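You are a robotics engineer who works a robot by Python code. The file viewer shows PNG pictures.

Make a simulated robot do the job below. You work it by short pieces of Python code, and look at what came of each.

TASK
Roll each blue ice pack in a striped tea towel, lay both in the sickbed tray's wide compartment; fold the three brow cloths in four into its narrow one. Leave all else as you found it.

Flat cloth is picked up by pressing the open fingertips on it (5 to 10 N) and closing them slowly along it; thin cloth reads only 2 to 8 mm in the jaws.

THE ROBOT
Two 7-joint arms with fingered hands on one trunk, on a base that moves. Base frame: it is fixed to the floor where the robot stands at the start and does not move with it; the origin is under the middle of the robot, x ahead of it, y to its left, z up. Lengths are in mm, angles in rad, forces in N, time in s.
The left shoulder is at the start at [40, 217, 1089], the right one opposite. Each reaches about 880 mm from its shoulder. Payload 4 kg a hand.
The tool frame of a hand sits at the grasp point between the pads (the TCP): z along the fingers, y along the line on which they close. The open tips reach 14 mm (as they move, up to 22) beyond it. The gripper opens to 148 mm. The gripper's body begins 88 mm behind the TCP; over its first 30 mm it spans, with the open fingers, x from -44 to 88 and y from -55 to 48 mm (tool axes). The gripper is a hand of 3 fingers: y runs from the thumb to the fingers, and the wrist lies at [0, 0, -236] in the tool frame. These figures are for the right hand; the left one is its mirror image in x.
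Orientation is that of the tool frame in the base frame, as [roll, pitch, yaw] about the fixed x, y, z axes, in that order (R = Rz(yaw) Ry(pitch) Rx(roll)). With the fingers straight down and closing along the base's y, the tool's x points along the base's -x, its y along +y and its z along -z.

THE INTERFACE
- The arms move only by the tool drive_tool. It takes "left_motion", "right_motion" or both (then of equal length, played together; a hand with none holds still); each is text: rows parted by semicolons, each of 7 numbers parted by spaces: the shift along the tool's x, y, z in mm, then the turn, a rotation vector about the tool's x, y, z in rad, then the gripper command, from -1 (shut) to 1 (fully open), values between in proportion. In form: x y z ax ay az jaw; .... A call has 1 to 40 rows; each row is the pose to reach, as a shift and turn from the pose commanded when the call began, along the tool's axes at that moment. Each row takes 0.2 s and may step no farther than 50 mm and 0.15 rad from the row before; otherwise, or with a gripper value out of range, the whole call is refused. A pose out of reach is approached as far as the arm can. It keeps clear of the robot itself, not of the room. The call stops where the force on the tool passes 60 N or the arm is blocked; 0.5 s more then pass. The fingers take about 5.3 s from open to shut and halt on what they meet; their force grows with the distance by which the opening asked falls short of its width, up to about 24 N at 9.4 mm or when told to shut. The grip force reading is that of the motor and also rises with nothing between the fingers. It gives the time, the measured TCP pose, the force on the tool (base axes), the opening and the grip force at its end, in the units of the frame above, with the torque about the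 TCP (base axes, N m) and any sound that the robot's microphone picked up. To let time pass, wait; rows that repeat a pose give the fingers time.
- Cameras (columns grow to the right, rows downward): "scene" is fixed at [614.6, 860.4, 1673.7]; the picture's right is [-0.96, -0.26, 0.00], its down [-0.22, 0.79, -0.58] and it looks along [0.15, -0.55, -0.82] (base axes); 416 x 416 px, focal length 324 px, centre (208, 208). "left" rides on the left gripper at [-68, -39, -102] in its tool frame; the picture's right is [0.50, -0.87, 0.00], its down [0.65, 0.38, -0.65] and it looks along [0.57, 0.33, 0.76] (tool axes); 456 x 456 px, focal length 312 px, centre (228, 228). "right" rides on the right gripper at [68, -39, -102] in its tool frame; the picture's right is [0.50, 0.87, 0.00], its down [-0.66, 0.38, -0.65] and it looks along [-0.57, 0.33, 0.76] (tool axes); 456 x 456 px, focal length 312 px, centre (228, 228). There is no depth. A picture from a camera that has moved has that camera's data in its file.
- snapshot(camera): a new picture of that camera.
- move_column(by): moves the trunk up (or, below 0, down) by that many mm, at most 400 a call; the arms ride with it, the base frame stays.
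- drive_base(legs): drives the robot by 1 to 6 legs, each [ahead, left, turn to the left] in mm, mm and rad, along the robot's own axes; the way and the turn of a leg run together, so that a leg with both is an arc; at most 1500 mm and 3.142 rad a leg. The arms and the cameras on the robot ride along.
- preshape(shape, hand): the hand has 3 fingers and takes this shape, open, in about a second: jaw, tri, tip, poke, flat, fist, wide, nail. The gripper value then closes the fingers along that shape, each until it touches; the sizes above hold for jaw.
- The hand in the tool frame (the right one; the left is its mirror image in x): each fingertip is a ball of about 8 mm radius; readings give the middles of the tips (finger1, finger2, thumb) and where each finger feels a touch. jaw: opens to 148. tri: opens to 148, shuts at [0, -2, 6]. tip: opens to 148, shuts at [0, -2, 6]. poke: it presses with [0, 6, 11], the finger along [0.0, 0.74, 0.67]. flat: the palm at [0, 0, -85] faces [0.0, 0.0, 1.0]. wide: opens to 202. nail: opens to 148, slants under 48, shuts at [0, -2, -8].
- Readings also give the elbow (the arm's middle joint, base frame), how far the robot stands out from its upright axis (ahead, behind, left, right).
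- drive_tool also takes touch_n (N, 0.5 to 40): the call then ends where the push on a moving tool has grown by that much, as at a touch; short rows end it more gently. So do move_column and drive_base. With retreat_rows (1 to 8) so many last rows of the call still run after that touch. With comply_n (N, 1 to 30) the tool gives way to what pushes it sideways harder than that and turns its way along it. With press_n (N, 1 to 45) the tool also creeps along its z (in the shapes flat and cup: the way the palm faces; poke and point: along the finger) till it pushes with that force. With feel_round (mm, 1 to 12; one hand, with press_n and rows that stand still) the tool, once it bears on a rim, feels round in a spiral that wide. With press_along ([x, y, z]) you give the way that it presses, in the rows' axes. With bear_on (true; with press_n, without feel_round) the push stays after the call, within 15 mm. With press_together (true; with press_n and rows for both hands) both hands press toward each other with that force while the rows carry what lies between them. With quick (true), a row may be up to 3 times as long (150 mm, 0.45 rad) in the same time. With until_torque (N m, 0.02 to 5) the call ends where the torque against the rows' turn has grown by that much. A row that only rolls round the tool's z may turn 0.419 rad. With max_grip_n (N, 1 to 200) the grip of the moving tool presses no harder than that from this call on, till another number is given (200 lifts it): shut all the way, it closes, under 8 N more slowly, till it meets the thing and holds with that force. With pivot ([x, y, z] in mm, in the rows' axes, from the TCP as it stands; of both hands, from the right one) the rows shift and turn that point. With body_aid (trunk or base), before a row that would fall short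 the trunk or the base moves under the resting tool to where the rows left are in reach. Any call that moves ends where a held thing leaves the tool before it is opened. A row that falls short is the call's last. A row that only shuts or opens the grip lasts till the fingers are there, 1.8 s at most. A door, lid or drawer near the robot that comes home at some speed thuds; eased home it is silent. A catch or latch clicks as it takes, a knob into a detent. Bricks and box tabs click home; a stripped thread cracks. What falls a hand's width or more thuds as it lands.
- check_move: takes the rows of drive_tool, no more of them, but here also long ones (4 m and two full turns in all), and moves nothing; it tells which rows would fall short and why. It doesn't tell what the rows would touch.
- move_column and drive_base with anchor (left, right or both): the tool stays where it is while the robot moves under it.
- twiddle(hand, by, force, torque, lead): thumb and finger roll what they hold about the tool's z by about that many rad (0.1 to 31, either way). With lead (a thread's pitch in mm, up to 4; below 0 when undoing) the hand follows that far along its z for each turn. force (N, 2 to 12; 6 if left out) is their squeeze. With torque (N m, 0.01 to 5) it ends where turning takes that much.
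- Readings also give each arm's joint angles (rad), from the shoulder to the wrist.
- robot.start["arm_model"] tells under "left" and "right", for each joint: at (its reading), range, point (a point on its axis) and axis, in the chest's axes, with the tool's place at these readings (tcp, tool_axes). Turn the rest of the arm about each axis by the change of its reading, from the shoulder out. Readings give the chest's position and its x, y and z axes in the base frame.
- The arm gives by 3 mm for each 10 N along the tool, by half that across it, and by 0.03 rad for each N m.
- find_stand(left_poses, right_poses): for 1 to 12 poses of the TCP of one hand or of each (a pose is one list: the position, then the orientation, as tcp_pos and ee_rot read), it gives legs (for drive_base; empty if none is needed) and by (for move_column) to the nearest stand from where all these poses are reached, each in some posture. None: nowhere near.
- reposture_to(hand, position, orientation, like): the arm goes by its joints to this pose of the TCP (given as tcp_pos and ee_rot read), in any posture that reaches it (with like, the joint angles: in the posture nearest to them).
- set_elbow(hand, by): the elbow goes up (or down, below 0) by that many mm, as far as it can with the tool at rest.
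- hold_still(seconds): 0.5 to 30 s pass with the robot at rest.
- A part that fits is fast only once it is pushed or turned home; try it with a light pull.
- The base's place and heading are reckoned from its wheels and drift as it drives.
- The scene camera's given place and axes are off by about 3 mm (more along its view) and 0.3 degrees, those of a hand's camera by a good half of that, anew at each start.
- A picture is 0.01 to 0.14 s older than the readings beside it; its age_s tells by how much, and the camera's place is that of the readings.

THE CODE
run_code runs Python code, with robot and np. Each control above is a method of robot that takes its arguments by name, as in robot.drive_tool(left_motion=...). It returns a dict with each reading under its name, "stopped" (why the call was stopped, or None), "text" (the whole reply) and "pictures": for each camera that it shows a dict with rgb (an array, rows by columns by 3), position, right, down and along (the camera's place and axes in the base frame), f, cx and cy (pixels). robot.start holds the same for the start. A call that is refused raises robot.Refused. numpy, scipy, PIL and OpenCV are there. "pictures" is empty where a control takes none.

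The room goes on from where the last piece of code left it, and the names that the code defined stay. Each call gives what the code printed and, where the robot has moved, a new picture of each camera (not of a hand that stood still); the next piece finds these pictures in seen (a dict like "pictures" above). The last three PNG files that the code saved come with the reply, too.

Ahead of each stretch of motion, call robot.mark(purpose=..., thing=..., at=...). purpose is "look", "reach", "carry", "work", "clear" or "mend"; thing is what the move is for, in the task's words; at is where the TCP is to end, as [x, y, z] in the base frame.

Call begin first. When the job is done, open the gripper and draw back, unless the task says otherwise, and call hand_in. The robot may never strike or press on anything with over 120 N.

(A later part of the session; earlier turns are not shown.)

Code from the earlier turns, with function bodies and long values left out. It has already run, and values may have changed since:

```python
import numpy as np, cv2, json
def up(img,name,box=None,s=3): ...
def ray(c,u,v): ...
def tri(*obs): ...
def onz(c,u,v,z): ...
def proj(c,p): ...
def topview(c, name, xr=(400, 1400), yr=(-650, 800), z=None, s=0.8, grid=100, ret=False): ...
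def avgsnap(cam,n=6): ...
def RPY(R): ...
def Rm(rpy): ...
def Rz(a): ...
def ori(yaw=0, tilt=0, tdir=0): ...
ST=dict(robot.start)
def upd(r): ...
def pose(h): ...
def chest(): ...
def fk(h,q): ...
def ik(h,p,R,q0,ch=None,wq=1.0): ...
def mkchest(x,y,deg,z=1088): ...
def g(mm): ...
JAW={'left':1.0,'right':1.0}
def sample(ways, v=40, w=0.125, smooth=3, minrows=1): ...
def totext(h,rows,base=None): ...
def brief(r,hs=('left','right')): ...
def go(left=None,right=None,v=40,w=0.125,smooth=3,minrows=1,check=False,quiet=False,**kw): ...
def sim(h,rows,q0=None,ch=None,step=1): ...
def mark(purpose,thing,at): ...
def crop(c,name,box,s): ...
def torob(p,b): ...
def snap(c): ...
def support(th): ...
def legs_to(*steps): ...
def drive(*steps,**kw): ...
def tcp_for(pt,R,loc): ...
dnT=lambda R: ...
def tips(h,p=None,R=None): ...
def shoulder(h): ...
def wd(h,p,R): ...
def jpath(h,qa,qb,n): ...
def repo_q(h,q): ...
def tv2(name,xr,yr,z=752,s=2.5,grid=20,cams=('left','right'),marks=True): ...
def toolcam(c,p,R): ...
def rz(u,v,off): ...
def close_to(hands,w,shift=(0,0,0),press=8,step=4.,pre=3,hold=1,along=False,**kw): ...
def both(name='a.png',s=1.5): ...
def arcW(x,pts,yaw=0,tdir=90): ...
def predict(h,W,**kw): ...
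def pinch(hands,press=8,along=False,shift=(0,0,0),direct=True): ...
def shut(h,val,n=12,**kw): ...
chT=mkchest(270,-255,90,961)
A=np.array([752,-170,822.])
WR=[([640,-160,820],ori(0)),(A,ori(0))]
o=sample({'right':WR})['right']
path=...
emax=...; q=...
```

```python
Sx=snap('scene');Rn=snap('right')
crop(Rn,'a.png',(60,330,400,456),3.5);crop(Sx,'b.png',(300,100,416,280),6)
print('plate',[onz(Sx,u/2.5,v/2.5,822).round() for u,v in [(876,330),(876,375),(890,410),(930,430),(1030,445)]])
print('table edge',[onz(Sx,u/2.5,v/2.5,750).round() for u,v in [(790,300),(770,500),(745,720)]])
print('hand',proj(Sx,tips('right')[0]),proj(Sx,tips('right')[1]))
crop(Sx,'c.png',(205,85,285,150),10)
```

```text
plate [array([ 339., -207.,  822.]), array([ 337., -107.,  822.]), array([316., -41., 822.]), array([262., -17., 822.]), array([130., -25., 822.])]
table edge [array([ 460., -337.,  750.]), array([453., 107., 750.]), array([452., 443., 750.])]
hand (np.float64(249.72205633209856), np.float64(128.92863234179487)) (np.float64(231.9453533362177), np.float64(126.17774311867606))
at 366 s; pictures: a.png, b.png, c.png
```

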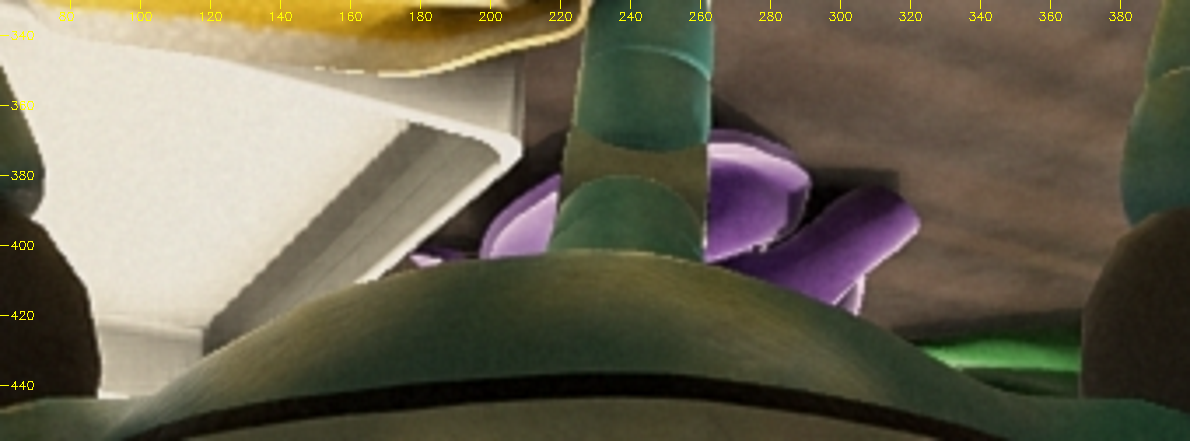

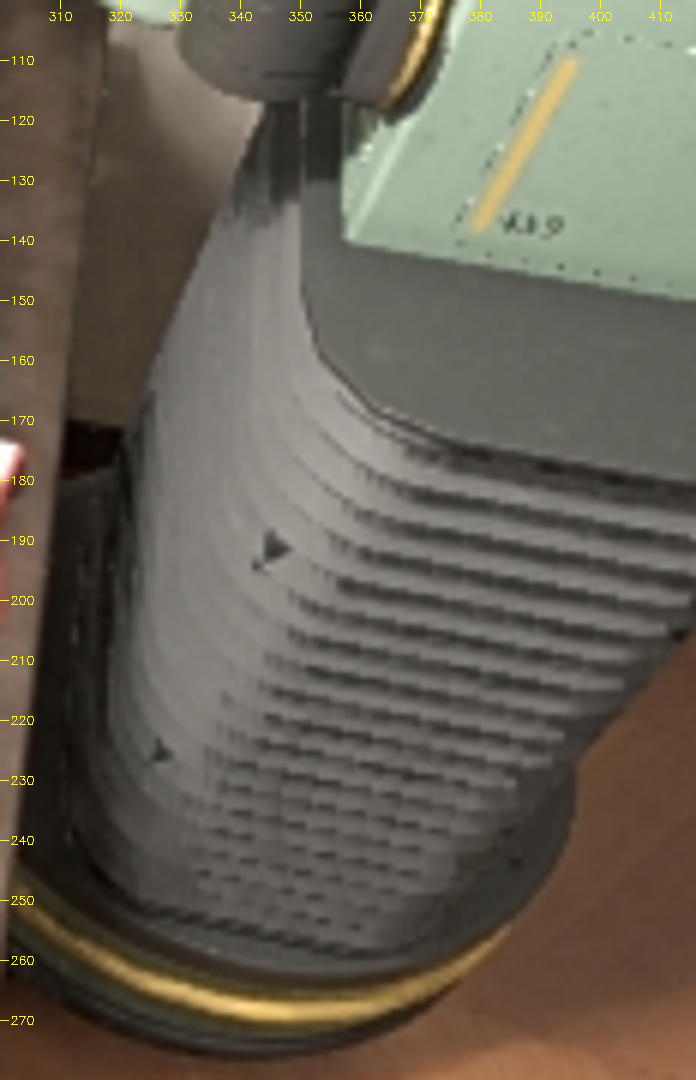

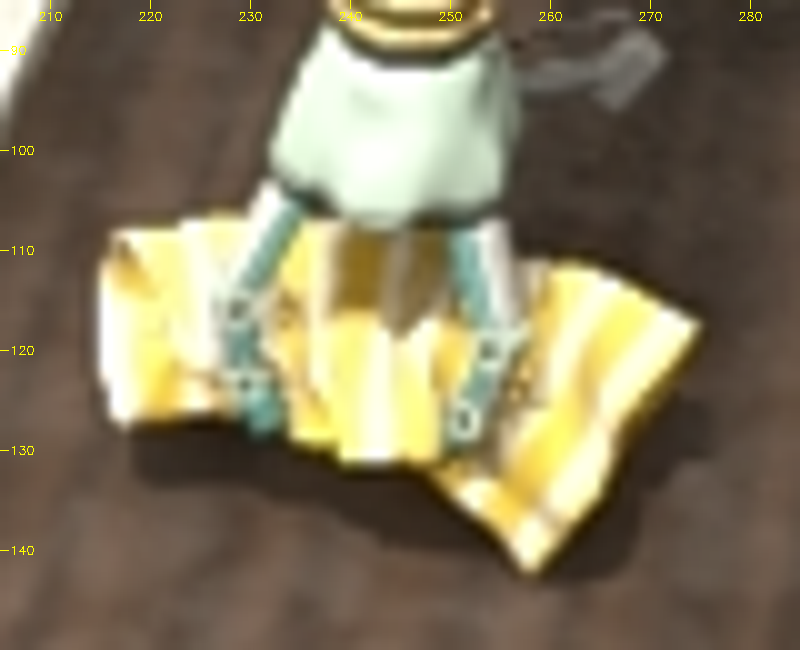

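```python
mark('carry','yellow rolled ice pack',[1098,-432,850])
r=drive((268,-251))
if not r['stopped']:
    WR=[([900,-205,860],ori(0)),([1010,-310,865],ori(0,2,-18)),([1095,-425,850],ori(0,5,-18))]
    predict('right',WR);r=go(right=WR,check=True);print(wd('right',*WR[-1]))
```

```text
at 268 -251 1.59 clear of table 27
t 368.0 stopped: None
  left [-100.4, 178.9, 901.7] [3.136, 0.0, -1.817] F [-0.2, -0.1, 0.1] w 33.9 gf 0.1 elb [-255.0, -43.0, 1058.0]
  right [841.7, -160.9, 821.3] [3.14, -0.007, -3.126] F [0.0, -0.2, -3.9] w 89.8 gf 12.8 elb [784.0, -420.0, 966.0]
   > stops so far: 2
[272.2, -254.7, 1.588] [270.9, -251.8, 959.9]
right elbow end [ 803. -386. 1031.] min z [ 788. -423.  969.] min y [ 763. -447. 1019.] max y -386.0 err 0.0 q [1.24, 2.21, -1.25, 0.57, -2.23, 2.06, 0.86]
12 rows: every row is in reach
right fingertips at the last pose, as now bent (base frame): [[1058.0, -390.0, 842.0], [1129.0, -390.0, 848.0], [1093.0, -491.0, 848.0]]
634.5204156001414
at 368 s; pictures: scene, right, left
```

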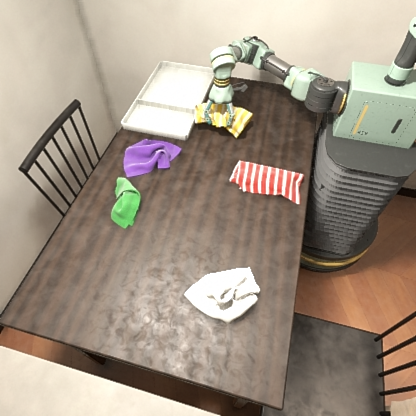

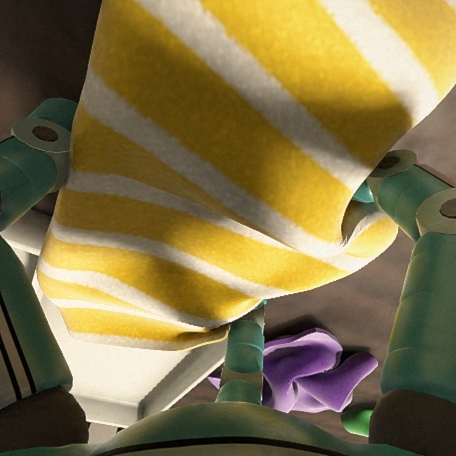

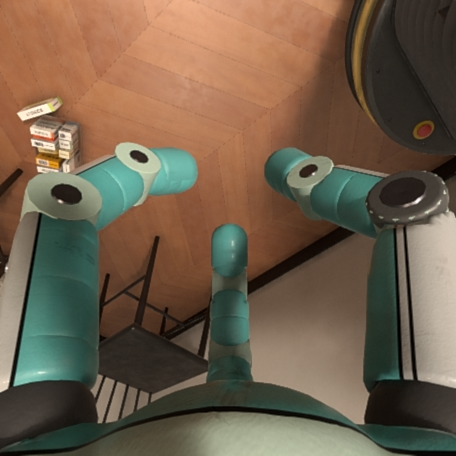

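```python
Rp=ori(0,5,-18)
WR=[([895,-200,860],ori(0)),([1010,-320,862],ori(0,3,-18)),([1092,-436,840],Rp),([1096,-438,812],Rp)]
print(wd('right',*WR[-1]),wd('right',*WR[-2]));r=go(right=WR,check=True)
if 'every row' in r['text']:
    r=go(right=WR,v=[22,28,24,12],w=0.08)
    crop(snap('scene'),'a.png',(120,40,240,140),8)
```

```text
633.4587124371526 633.5438575049545
13 rows: every row is in reach
right fingertips at the last pose, as now bent (base frame): [[1059.0, -403.0, 804.0], [1130.0, -402.0, 810.0], [1094.0, -504.0, 810.0]]
t 375.6 stopped: None
  right [1093.7, -438.2, 813.4] [-3.112, 0.087, 3.14] F [-0.1, 4.2, -3.7] w 89.8 gf 13.0 elb [798.0, -392.0, 1012.0]
   > right joints allow a turn about the tool's z of: [2.269, -3.84]
   > stops so far: 2
at 376 s; pictures: scene, right, a.png
```

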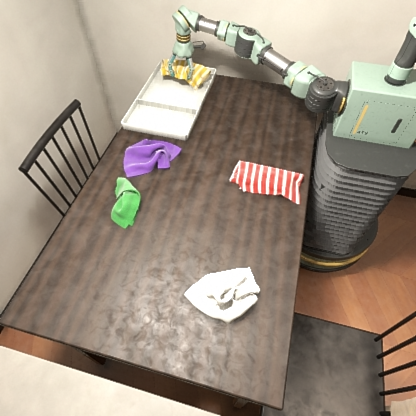

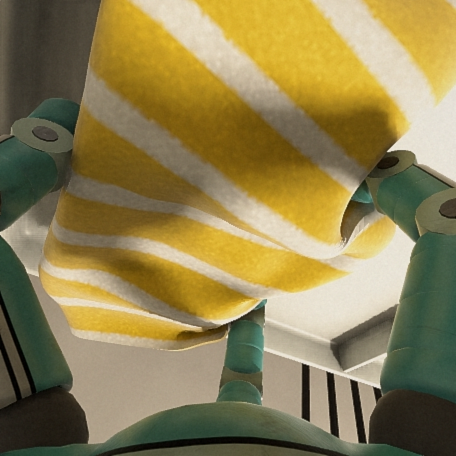

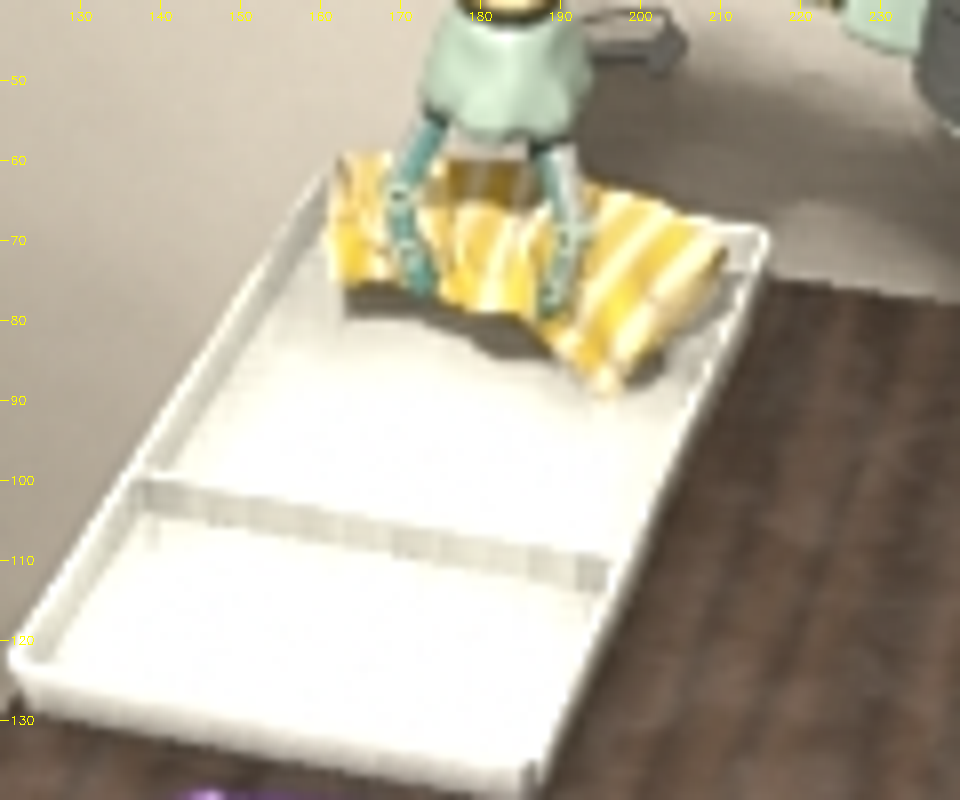

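```python
Rn=snap('right');print('divider foot',onz(Rn,333,341,753).round(),'top',onz(Rn,338,369,781).round(),'far wall foot',onz(Rn,270,325,753).round())
mark('carry','yellow rolled ice pack',[1098,-440,778])
r=go(right=[([1098,-440,792],Rp)],v=8,smooth=2)
r=go(right=[([1098,-440,772],ori(0,4,-18))],v=2.5,smooth=1,touch_n=5)
crop(snap('scene'),'a.png',(120,40,240,140),8)
```

```text
divider foot [1236. -237.  753.] top [1237. -236.  781.] far wall foot [1248. -307.  753.]
t 379.2 stopped: None
  right [1098.0, -439.9, 792.0] [-3.112, 0.086, -3.135] F [-0.3, -0.3, -4.0] w 89.8 gf 11.4 elb [803.0, -387.0, 999.0]
   > right_touch: [-, -, [0.3, -58.0, -2.4]]
   > right joints allow a turn about the tool's z of: [2.269, -3.84]
   > stops so far: 2
t 381.8 stopped: stopped in row 9 (right hand): the force on the tool changed by as much as was asked; the commanded pose now lies on the row's line, as far along as the tool got
  right [1097.3, -439.2, 775.8] [-3.124, 0.059, 3.142] F [0.0, 1.5, -1.4] w 89.5 gf 11.7 elb [810.0, -374.0, 990.0]
   > right_touch: [-, -, [-0.2, -58.0, -3.1]]
   > right joints allow a turn about the tool's z of: [2.269, -3.84]
   > stops so far: 2
   > stopped in row 9 (right hand): the force on the tool changed by as much as was asked; the commanded pose now lies on the row's line, as far along as the tool got
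at 382 s; pictures: scene, right, a.png
```

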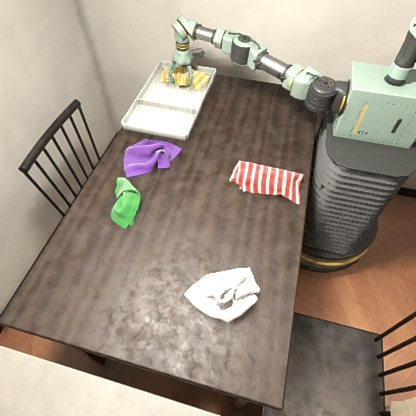

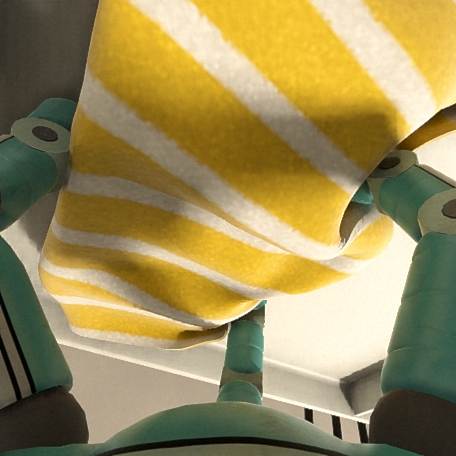

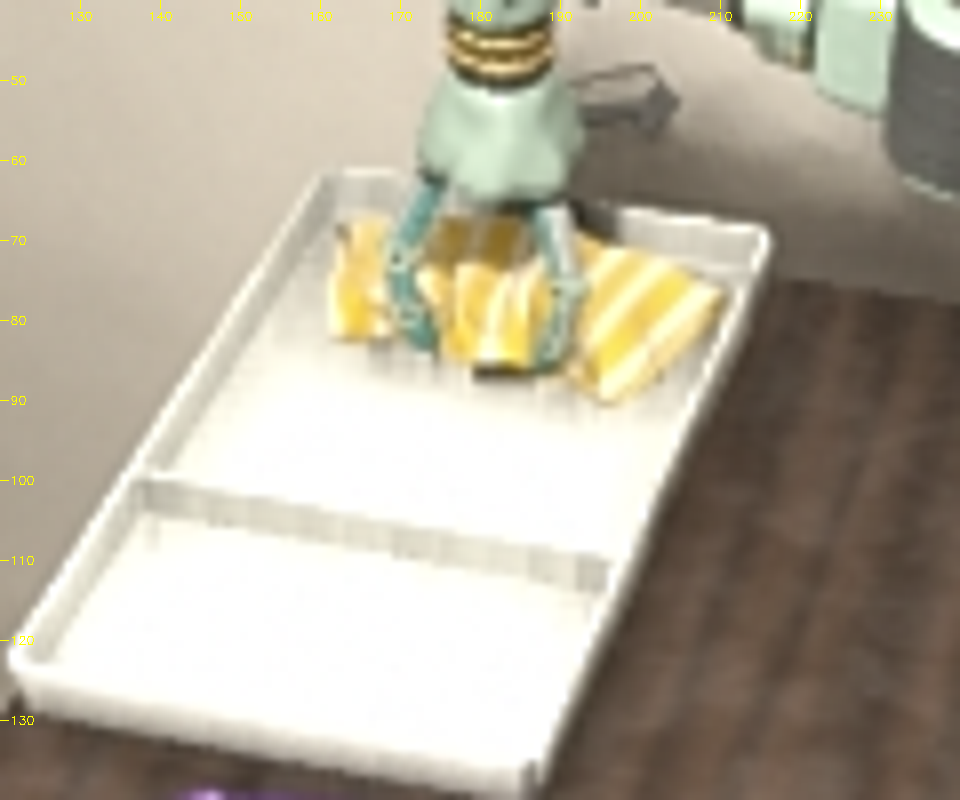

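```python
mark('clear','yellow rolled ice pack',[1085,-430,840])
p,R=pose('right')
r=go(right=[(p+[0,0,1],R,0.36)],minrows=10,smooth=1,quiet=True);print(ST['right_width'],ST['right_fingertips'])
WR=[(p+[-2,0,45],R),([1040,-370,860],ori(0,2,-18),0.8),([860,-120,870],ori(0)),([660,65,850],ori(0)),([618,70,815],ori(0))]
E=predict('right',WR);r=go(right=WR,check=True)
if 'every row' in r['text'] and E[:,2].min()>870:
    mark('reach','red rolled ice pack',[618,70,815])
    r=go(right=WR,v=[12,30,40,40,20]);print(tips('right'))
    tv2('b.png',(460,760),(-60,180),z=772,s=2.2,cams=('right','scene'));crop(snap('scene'),'a.png',(120,40,240,140),8)
```

```text
137.5 [[66.4, 39.6, 6.0], [-67.6, 38.8, 6.0], [0.2, -77.0, 6.0]]
right elbow end [821. -66. 916.] min z [821. -66. 916.] min y [ 757. -449. 1035.] max y -66.0 err 0.1 q [1.1, 1.21, -0.61, 2.31, -2.6, 2.83, 2.97]
22 rows: every row is in reach
right fingertips at the last pose, as now bent (base frame): [[551.0, 108.0, 810.0], [685.0, 108.0, 810.0], [618.0, -8.0, 810.0]]
t 391.5 stopped: None
  right [618.1, 69.2, 815.7] [3.138, -0.002, 3.14] F [0.1, -0.6, 0.1] w 180.4 gf 0.1 elb [822.0, -73.0, 921.0]
   > right joints allow a turn about the tool's z of: [0.0, -6.283]
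   > stops so far: 2
[[533.1 118.  821.7]
 [702.2 118.  820.3]
 [618.  -30.8 820.6]]
at 392 s; pictures: scene, right, b.png, a.png
```

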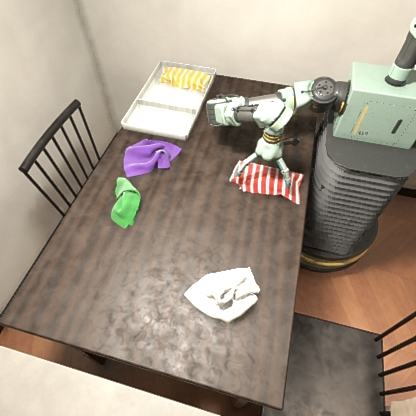

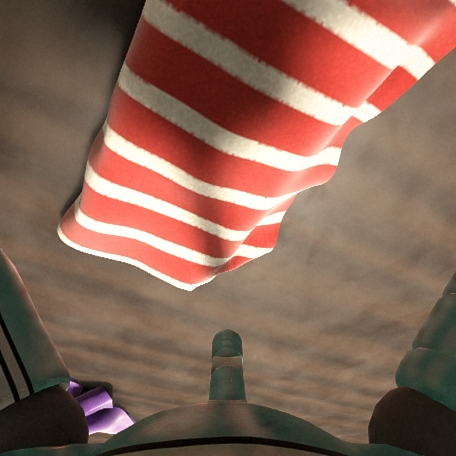

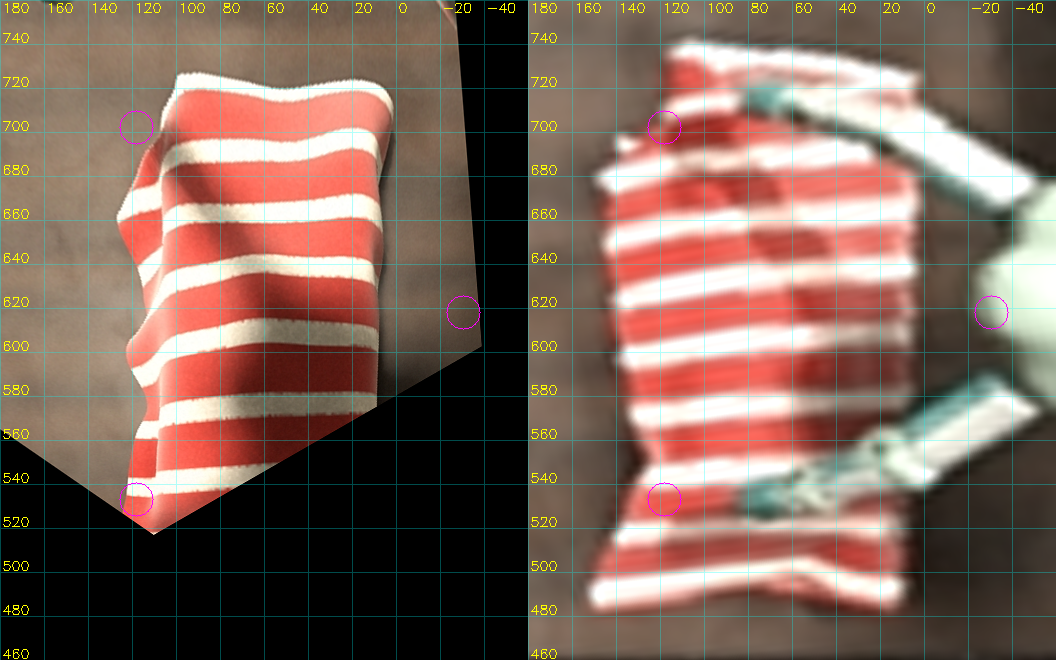

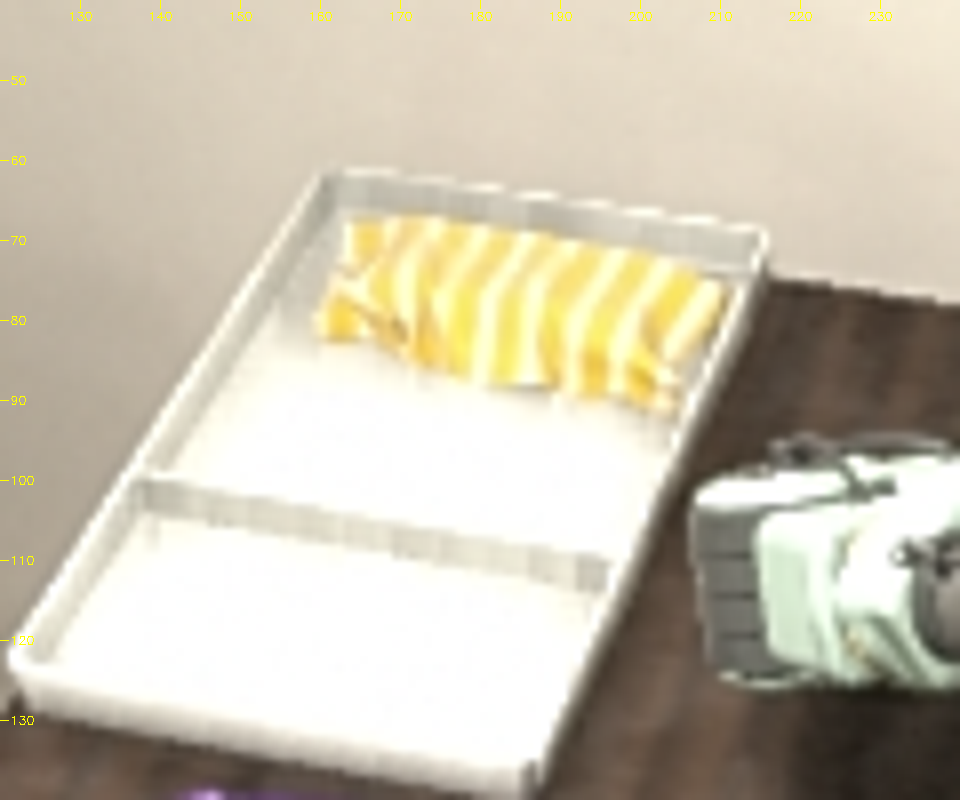

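```python
WR=[([618,75,800],ori(0)),([618,75,769],ori(0))]
E=predict('right',WR);r=go(right=WR,check=True)
if 'every row' in r['text'] and E[:,2].min()>860:
    mark('reach','red rolled ice pack',[618,75,769])
    r=go(right=WR,v=[12,9],smooth=2)
    r=shut('right',-0.12,n=16,max_grip_n=16)
    mark('carry','red rolled ice pack',[625,72,805])
    r=go(right=[([620,75,790],ori(0)),([640,70,812],ori(0))],v=9,smooth=2);print(ST['right_fingertips'])
```

```text
right elbow end [817. -74. 877.] min z [817. -74. 877.] min y [817. -74. 877.] max y -67.0 err 0.0 q [0.83, 1.18, -0.47, 2.34, -2.7, 2.78, 2.97]
4 rows: every row is in reach
right fingertips at the last pose, as now bent (base frame): [[533.0, 124.0, 774.0], [703.0, 124.0, 775.0], [618.0, -24.0, 775.0]]
t 393.1 stopped: None
  right [617.9, 74.7, 769.5] [3.138, -0.002, 3.14] F [0.1, 0.1, 0.6] w 180.4 gf 0.1 elb [819.0, -80.0, 884.0]
   > right joints allow a turn about the tool's z of: [0.0, -6.283]
   > stops so far: 2
t 400.6 stopped: None
  right [618.3, 74.6, 769.2] [-3.138, 0.002, -3.138] F [0.1, 0.1, 0.0] w 91.5 gf 7.4 elb [819.0, -79.0, 885.0]
   > right_touch: [-, -, [-0.2, -58.6, -3.1]]
   > right joints allow a turn about the tool's z of: [0.0, -6.283]
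   > stops so far: 2
[[38.1, 34.6, 5.0], [-37.1, 32.3, 4.8], [-0.1, -66.5, 4.7]]
t 402.4 stopped: None
  right [639.7, 69.8, 812.3] [-3.14, 0.0, -3.136] F [-0.8, 0.4, -3.6] w 91.5 gf 6.9 elb [830.9, -94.0, 925.0]
   > right_touch: [-, -, [-0.4, -58.2, -2.1]]
   > right joints allow a turn about the tool's z of: [0.175, -6.283]
   > stops so far: 2
[[38.1, 34.6, 5.0], [-37.9, 32.7, 4.7], [-0.1, -66.5, 4.7]]
at 402 s; pictures: scene, right
```

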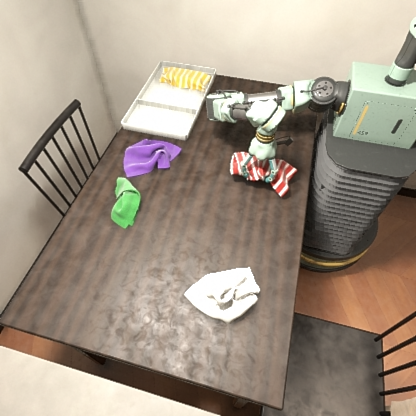

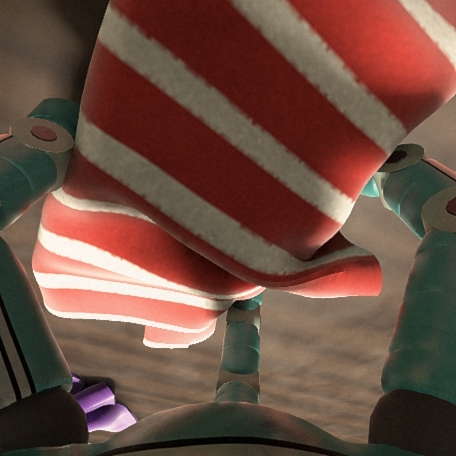

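```python
Sx=seen['scene'];print([onz(Sx,u,v,756).round() for u,v in [(161,82),(182,88),(203,91)]])
Rp=ori(0,1,-10)
WR=[([720,20,860],ori(0)),([930,-190,875],ori(0)),([1095,-305,858],Rp),([1103,-312,830],Rp)]
print(wd('right',*WR[-1]),wd('right',*WR[-2]));predict('right',WR);r=go(right=WR,check=True)
if 'every row' in r['text']:
    mark('carry','red rolled ice pack',[1103,-312,830])
    r=go(right=WR,v=[22,30,26,12],w=0.08)
    crop(snap('scene'),'a.png',(120,40,240,140),8)
```

```text
[array([1196., -411.,  756.]), array([1085., -393.,  756.]), array([ 984., -397.,  756.])]
629.0705123202944 625.556910580474
right elbow end [ 822. -337. 1037.] min z [ 835. -100.  928.] min y [ 773. -415. 1065.] max y -100.0 err 0.0 q [1.1, 2.08, -1.32, 0.65, -1.97, 2.0, 1.11]
18 rows: every row is in reach
right fingertips at the last pose, as now bent (base frame): [[1063.0, -279.0, 823.0], [1139.0, -282.0, 824.0], [1100.0, -381.0, 823.0]]
t 409.1 stopped: None
  right [1100.7, -314.7, 828.6] [-3.14, 0.018, 3.138] F [-0.7, -0.2, -3.1] w 91.5 gf 6.4 elb [817.0, -337.0, 1046.0]
   > right_touch: [-, -, [-0.1, -59.2, -1.3]]
   > right joints allow a turn about the tool's z of: [1.92, -4.014]
   > stops so far: 2
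at 409 s; pictures: scene, right, a.png
```

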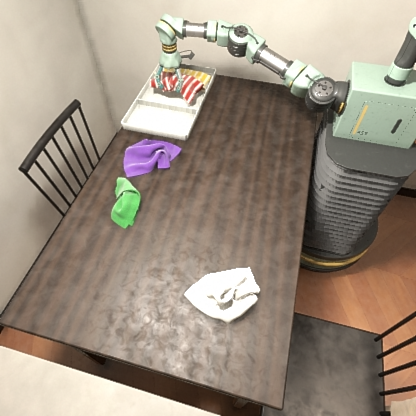

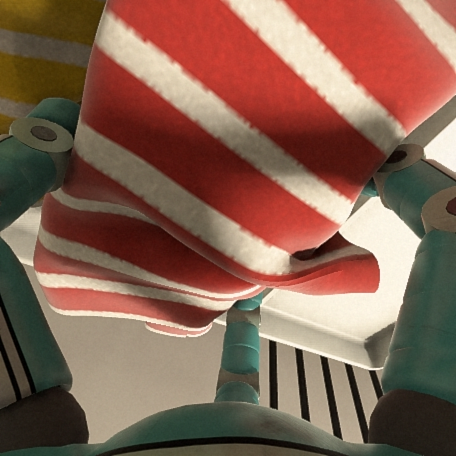

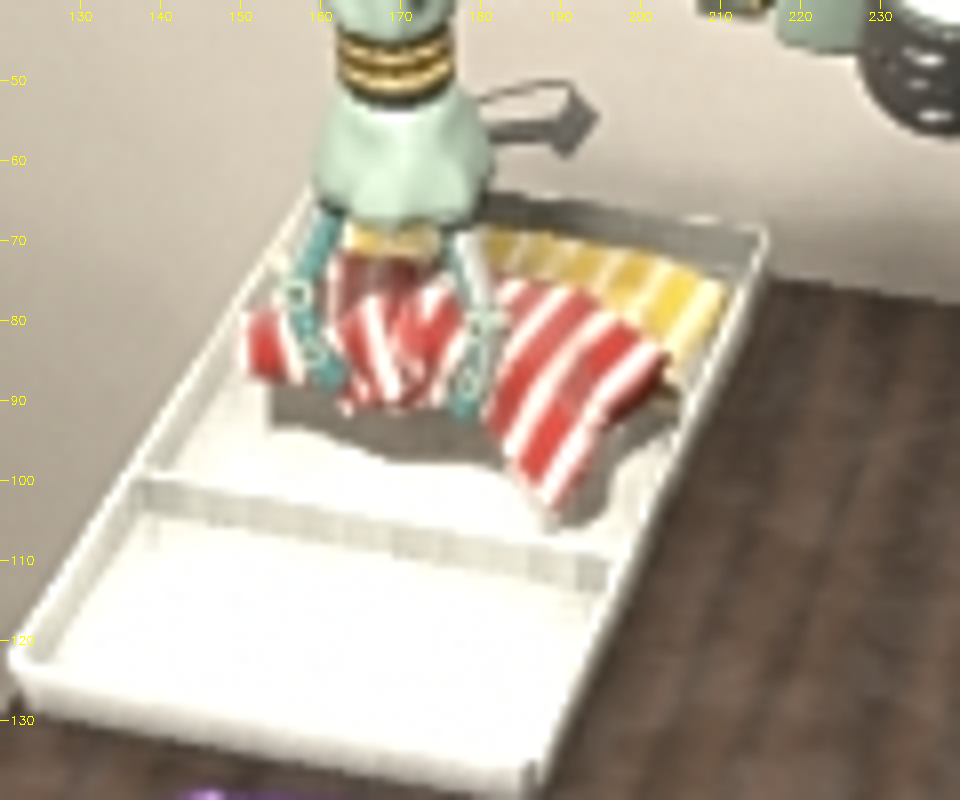

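```python
print(pose('right'), JAW)
c=snap('scene'); 
from PIL import Image
Image.fromarray(c['rgb']).resize((1040,1040),Image.BICUBIC).save('s.png')
c=snap('right'); Image.fromarray(c['rgb']).resize((912,912),Image.BICUBIC).save('r.png')
```

```text
(array([1100.7, -314.7,  828.6]), array([[-0.99983155,  0.00362131,  0.01799317],
       [ 0.00359206,  0.99999218, -0.00165731],
       [-0.01799903, -0.00159239, -0.99983674]])) {'left': -0.5405405405405406, 'right': -0.12}
(left=None, right=None, v=40, w=0.125, smooth=3, minrows=1, check=False, quiet=False, **kw)
at 409 s; pictures: s.png, r.png
```

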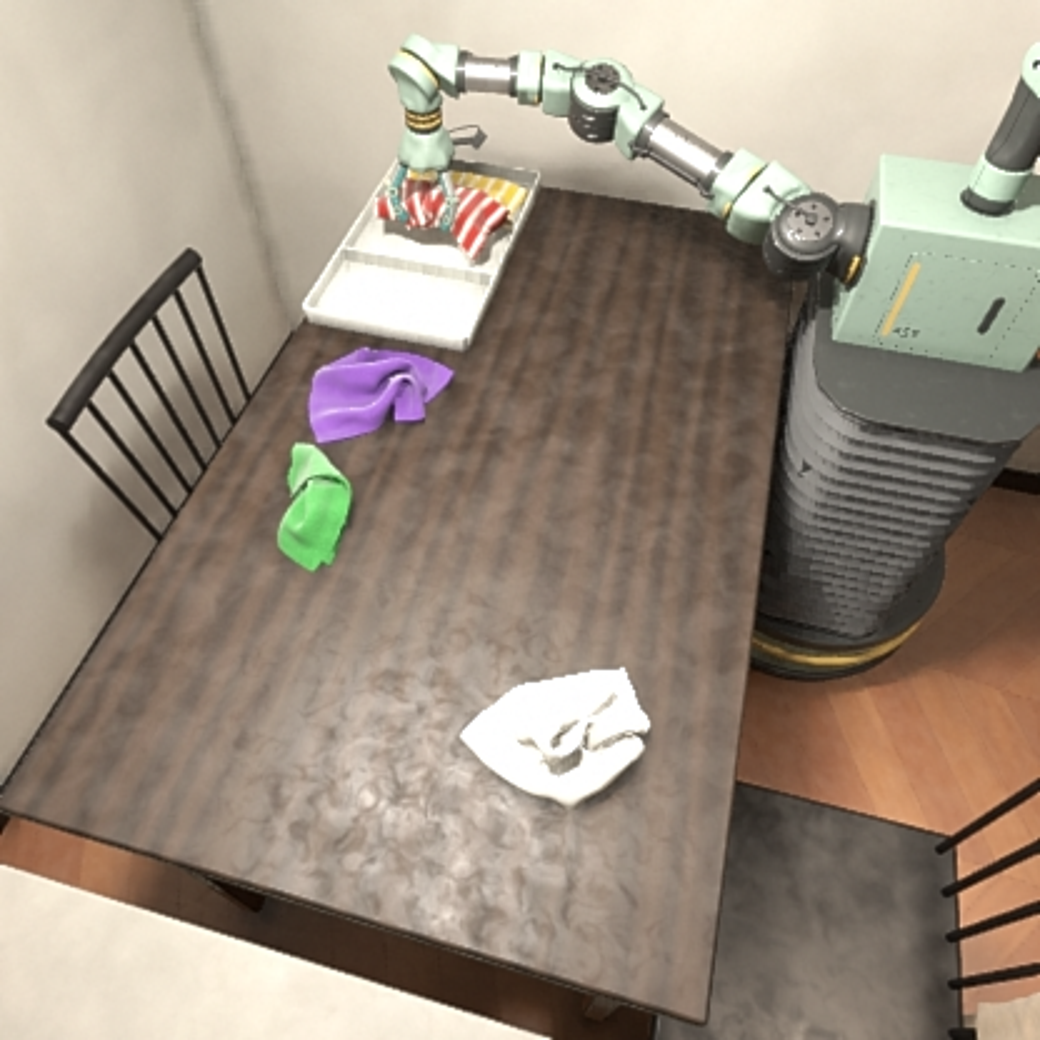

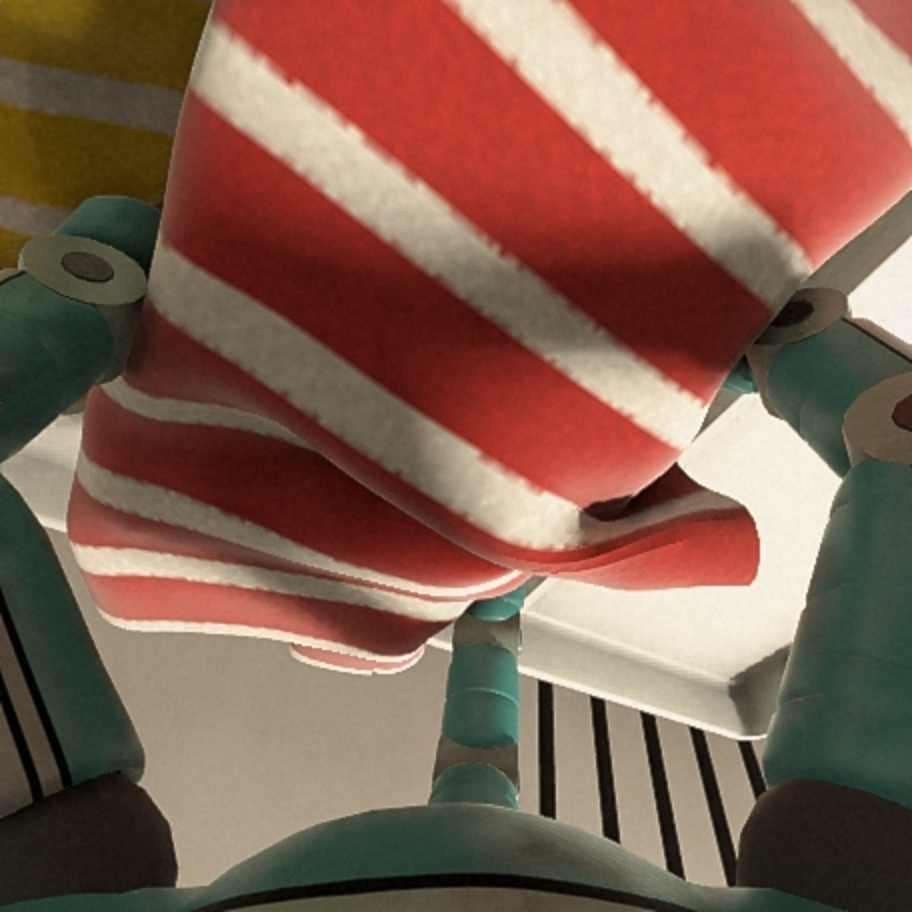

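```python
c=avgsnap('scene')
crop(c,'s.png',(110,50,230,150),8)
print({k:v for k,v in ST.items() if k.startswith('right')})
```

```text
{'right_tcp_pos': [1100.7, -314.7, 828.6], 'right_ee_rot': [-3.14, 0.018, 3.138], 'right_wrist_force': [-0.7, -0.2, -3.1], 'right_wrist_torque': [0.13, -0.12, 0.02], 'right_width': 91.5, 'right_gripper_force': 6.4, 'right_shape': 'wide', 'right_fingertips': [[38.1, 34.6, 5.0], [-37.9, 32.7, 4.7], [-0.1, -66.5, 4.7]], 'right_joint angles': [1.037, 2.1, -1.393, 0.656, -1.81, 1.932, 1.124], 'right_elbow': [817.0, -337.0, 1046.0], "right joints allow a turn about the tool's z of": [1.92, -4.014], 'right_mean force': [0.2, 0.27, 0.51], 'right_touch': [None, None, [-0.1, -59.2, -1.3]], 'right hand out of reach, approached as far as the arm can': 'row 5 (row 5: joint 2, 6 at its end (1 is at the shoulder); short by 4.0 mm and 0.017 rad)'}
at 409 s; pictures: s.png
```

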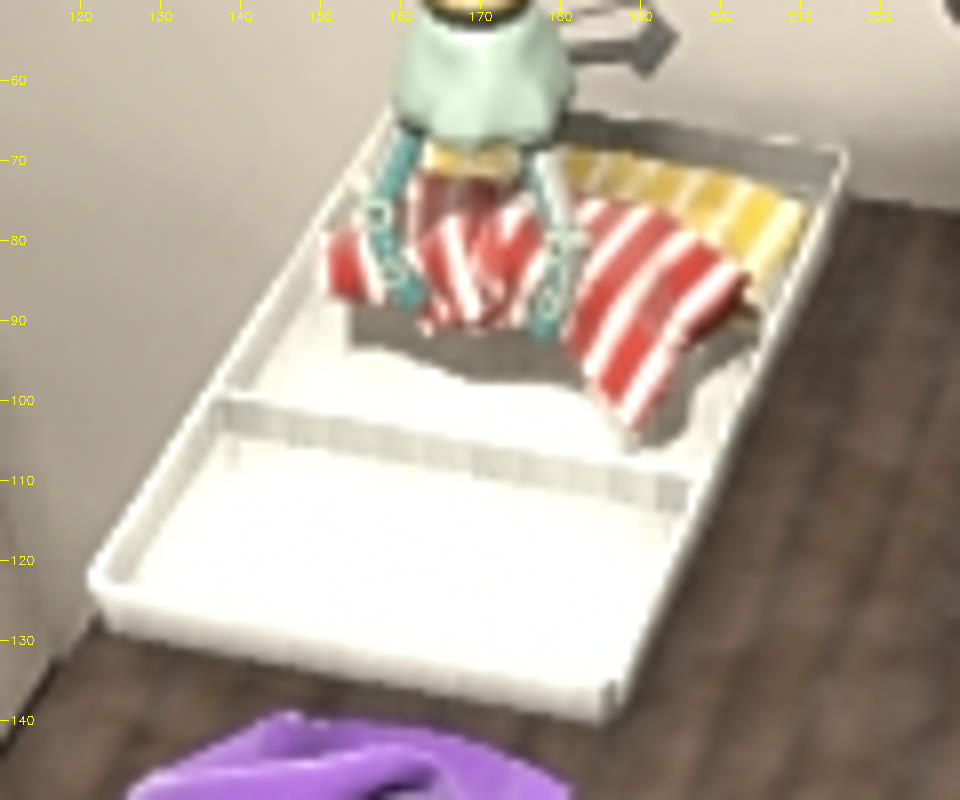

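```python
for z in (760,780,800,820): print(z,onz(c,189,106,z).round(),onz(c,203,87,z).round(),onz(c,150.5,80,z+20).round())
Rp=ori(0,1,-10)
mark('carry','red-striped roll with ice pack',[1103,-314,774])
r=go(right=[([1103,-314,792],Rp,JAW['right'])],v=14,smooth=2)
if not r['stopped']:
    r=go(right=[([1103,-314,772],Rp,JAW['right'])],v=2.5,smooth=1,touch_n=5)
c=avgsnap('scene')
crop(c,'s.png',(110,50,230,150),8)
```

```text
760 [1012. -270.  760.] [ 990. -421.  760.] [1234. -380.  780.]
780 [1003. -245.  780.] [ 982. -393.  780.] [1220. -352.  800.]
800 [ 995. -220.  800.] [ 974. -365.  800.] [1206. -324.  820.]
820 [ 986. -196.  820.] [ 966. -337.  820.] [1192. -297.  840.]
t 410.6 stopped: None
  right [1102.6, -313.6, 791.8] [-3.14, 0.018, 3.138] F [0.0, -0.3, -3.6] w 91.5 gf 7.1 elb [819.1, -344.0, 1026.0]
   > right_touch: [-, -, [0.4, -59.0, -0.3]]
   > right joints allow a turn about the tool's z of: [1.92, -4.189]
   > stops so far: 2
t 413.1 stopped: stopped in row 8 (right hand): the force on the tool changed by as much as was asked; the commanded pose now lies on the row's line, as far along as the tool got
  right [1102.9, -314.4, 774.8] [3.142, 0.019, 3.138] F [0.0, 0.8, 0.9] w 91.5 gf 6.5 elb [820.0, -348.0, 1013.0]
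   > right_touch: [-, -, [-0.8, -58.7, -1.7]]
   > right joints allow a turn about the tool's z of: [1.92, -4.189]
   > stops so far: 2
   > stopped in row 8 (right hand): the force on the tool changed by as much as was asked; the commanded pose now lies on the row's line, as far along as the tool got
at 413 s; pictures: scene, right, s.png
```

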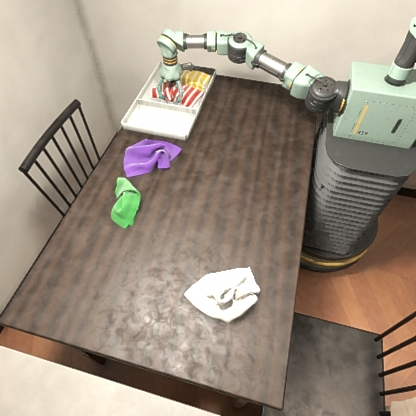

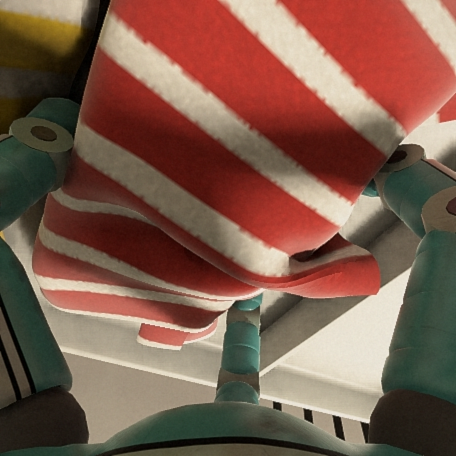

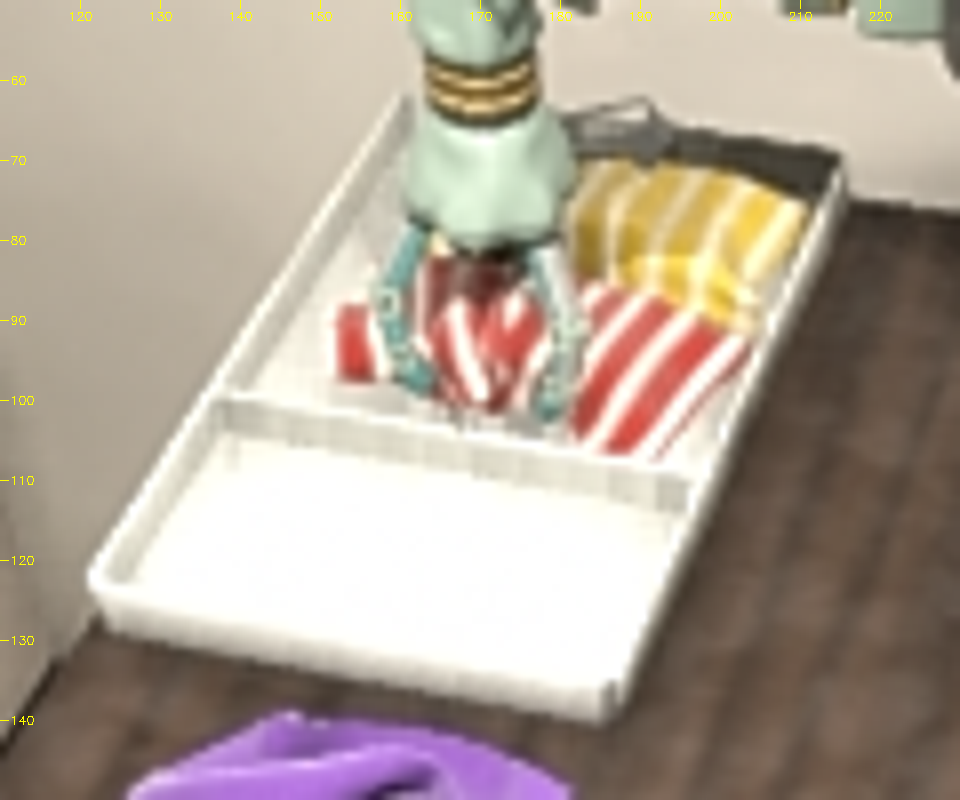

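```python
mark('clear','red-striped roll with ice pack',[1100,-314,850])
p,R=pose('right')
txt='; '.join('0 0 0 0 0 0 %.3f'%j for j in (0.0,0.1,0.2,0.3,0.36,0.36))
r=upd(robot.drive_tool(right_motion=txt));JAW['right']=0.36;brief(r,['right']);print(ST['right_fingertips'])
if r['stopped']:
    r=upd(robot.drive_tool(right_motion='0 0 0 0 0 0 0.36; 0 0 0 0 0 0 0.36; 0 0 0 0 0 0 0.36'));brief(r,['right']);print(ST['right_fingertips'])
r=go(right=[([1102,-314,822],Rp,0.36)],v=12,smooth=2)
c=avgsnap('scene')
crop(c,'s.png',(110,50,230,150),8)
```

```text
t 415.7 stopped: None
  right [1102.6, -313.9, 774.3] [-3.138, 0.018, 3.138] F [0.0, -0.1, -0.1] w 138.4 gf 0.1 elb [820.0, -348.0, 1013.0]
   > right joints allow a turn about the tool's z of: [1.92, -4.189]
   > stops so far: 2
[[67.3, 38.2, 6.2], [-67.0, 37.8, 6.5], [-0.7, -77.3, 6.0]]
t 417.1 stopped: None
  right [1102.5, -314.6, 821.7] [-3.138, 0.016, -3.136] F [-0.7, -0.2, -0.8] w 138.4 gf 0.0 elb [820.0, -335.0, 1040.0]
   > right joints allow a turn about the tool's z of: [1.92, -4.014]
   > stops so far: 2
at 417 s; pictures: scene, right, s.png
```

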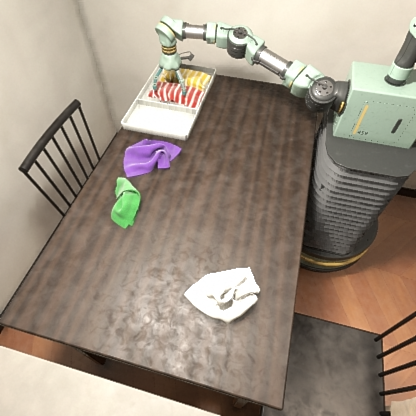

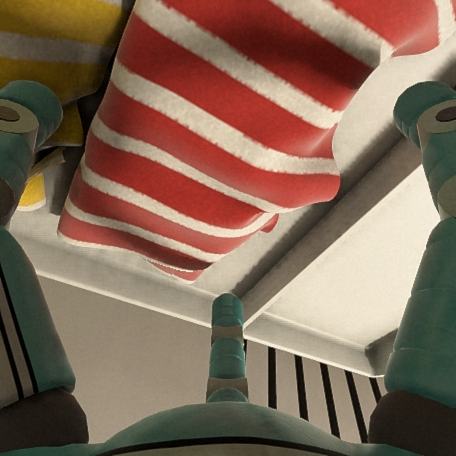

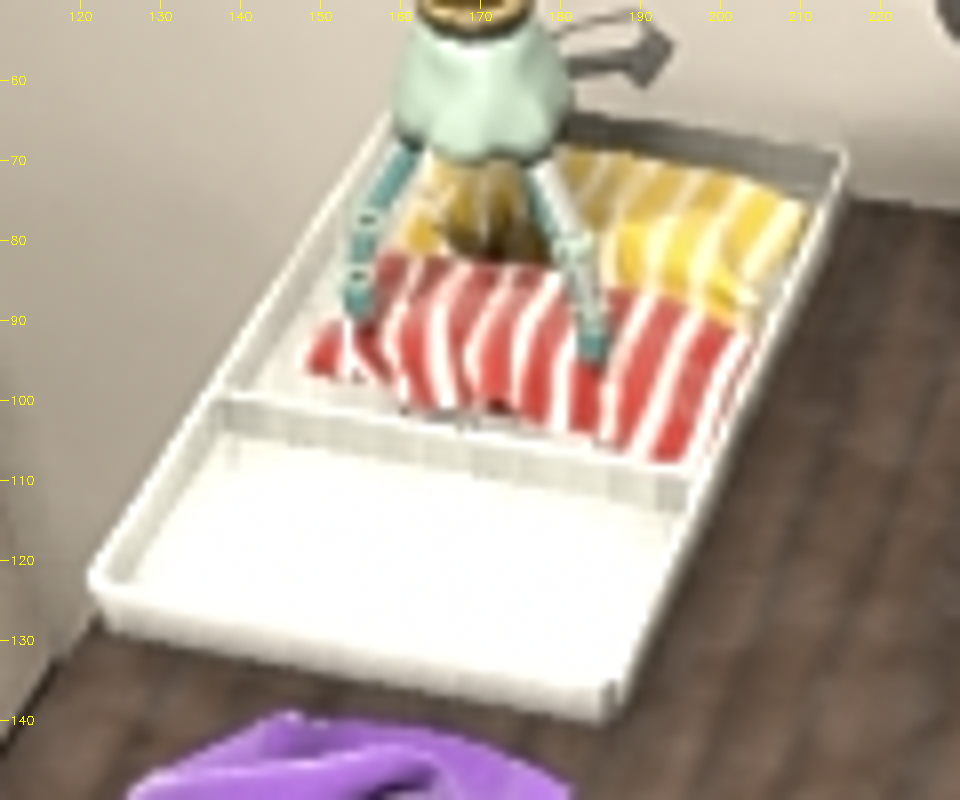

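```python
c=avgsnap('scene',16);S2=c
crop(c,'a.png',(100,125,195,240),9)
crop(c,'b.png',(175,255,270,330),10)
topview(c,'c.png',xr=(900,1260),yr=(-100,440),z=755,s=2,grid=50)
```

```text
at 417 s; pictures: a.png, b.png, c.png
```

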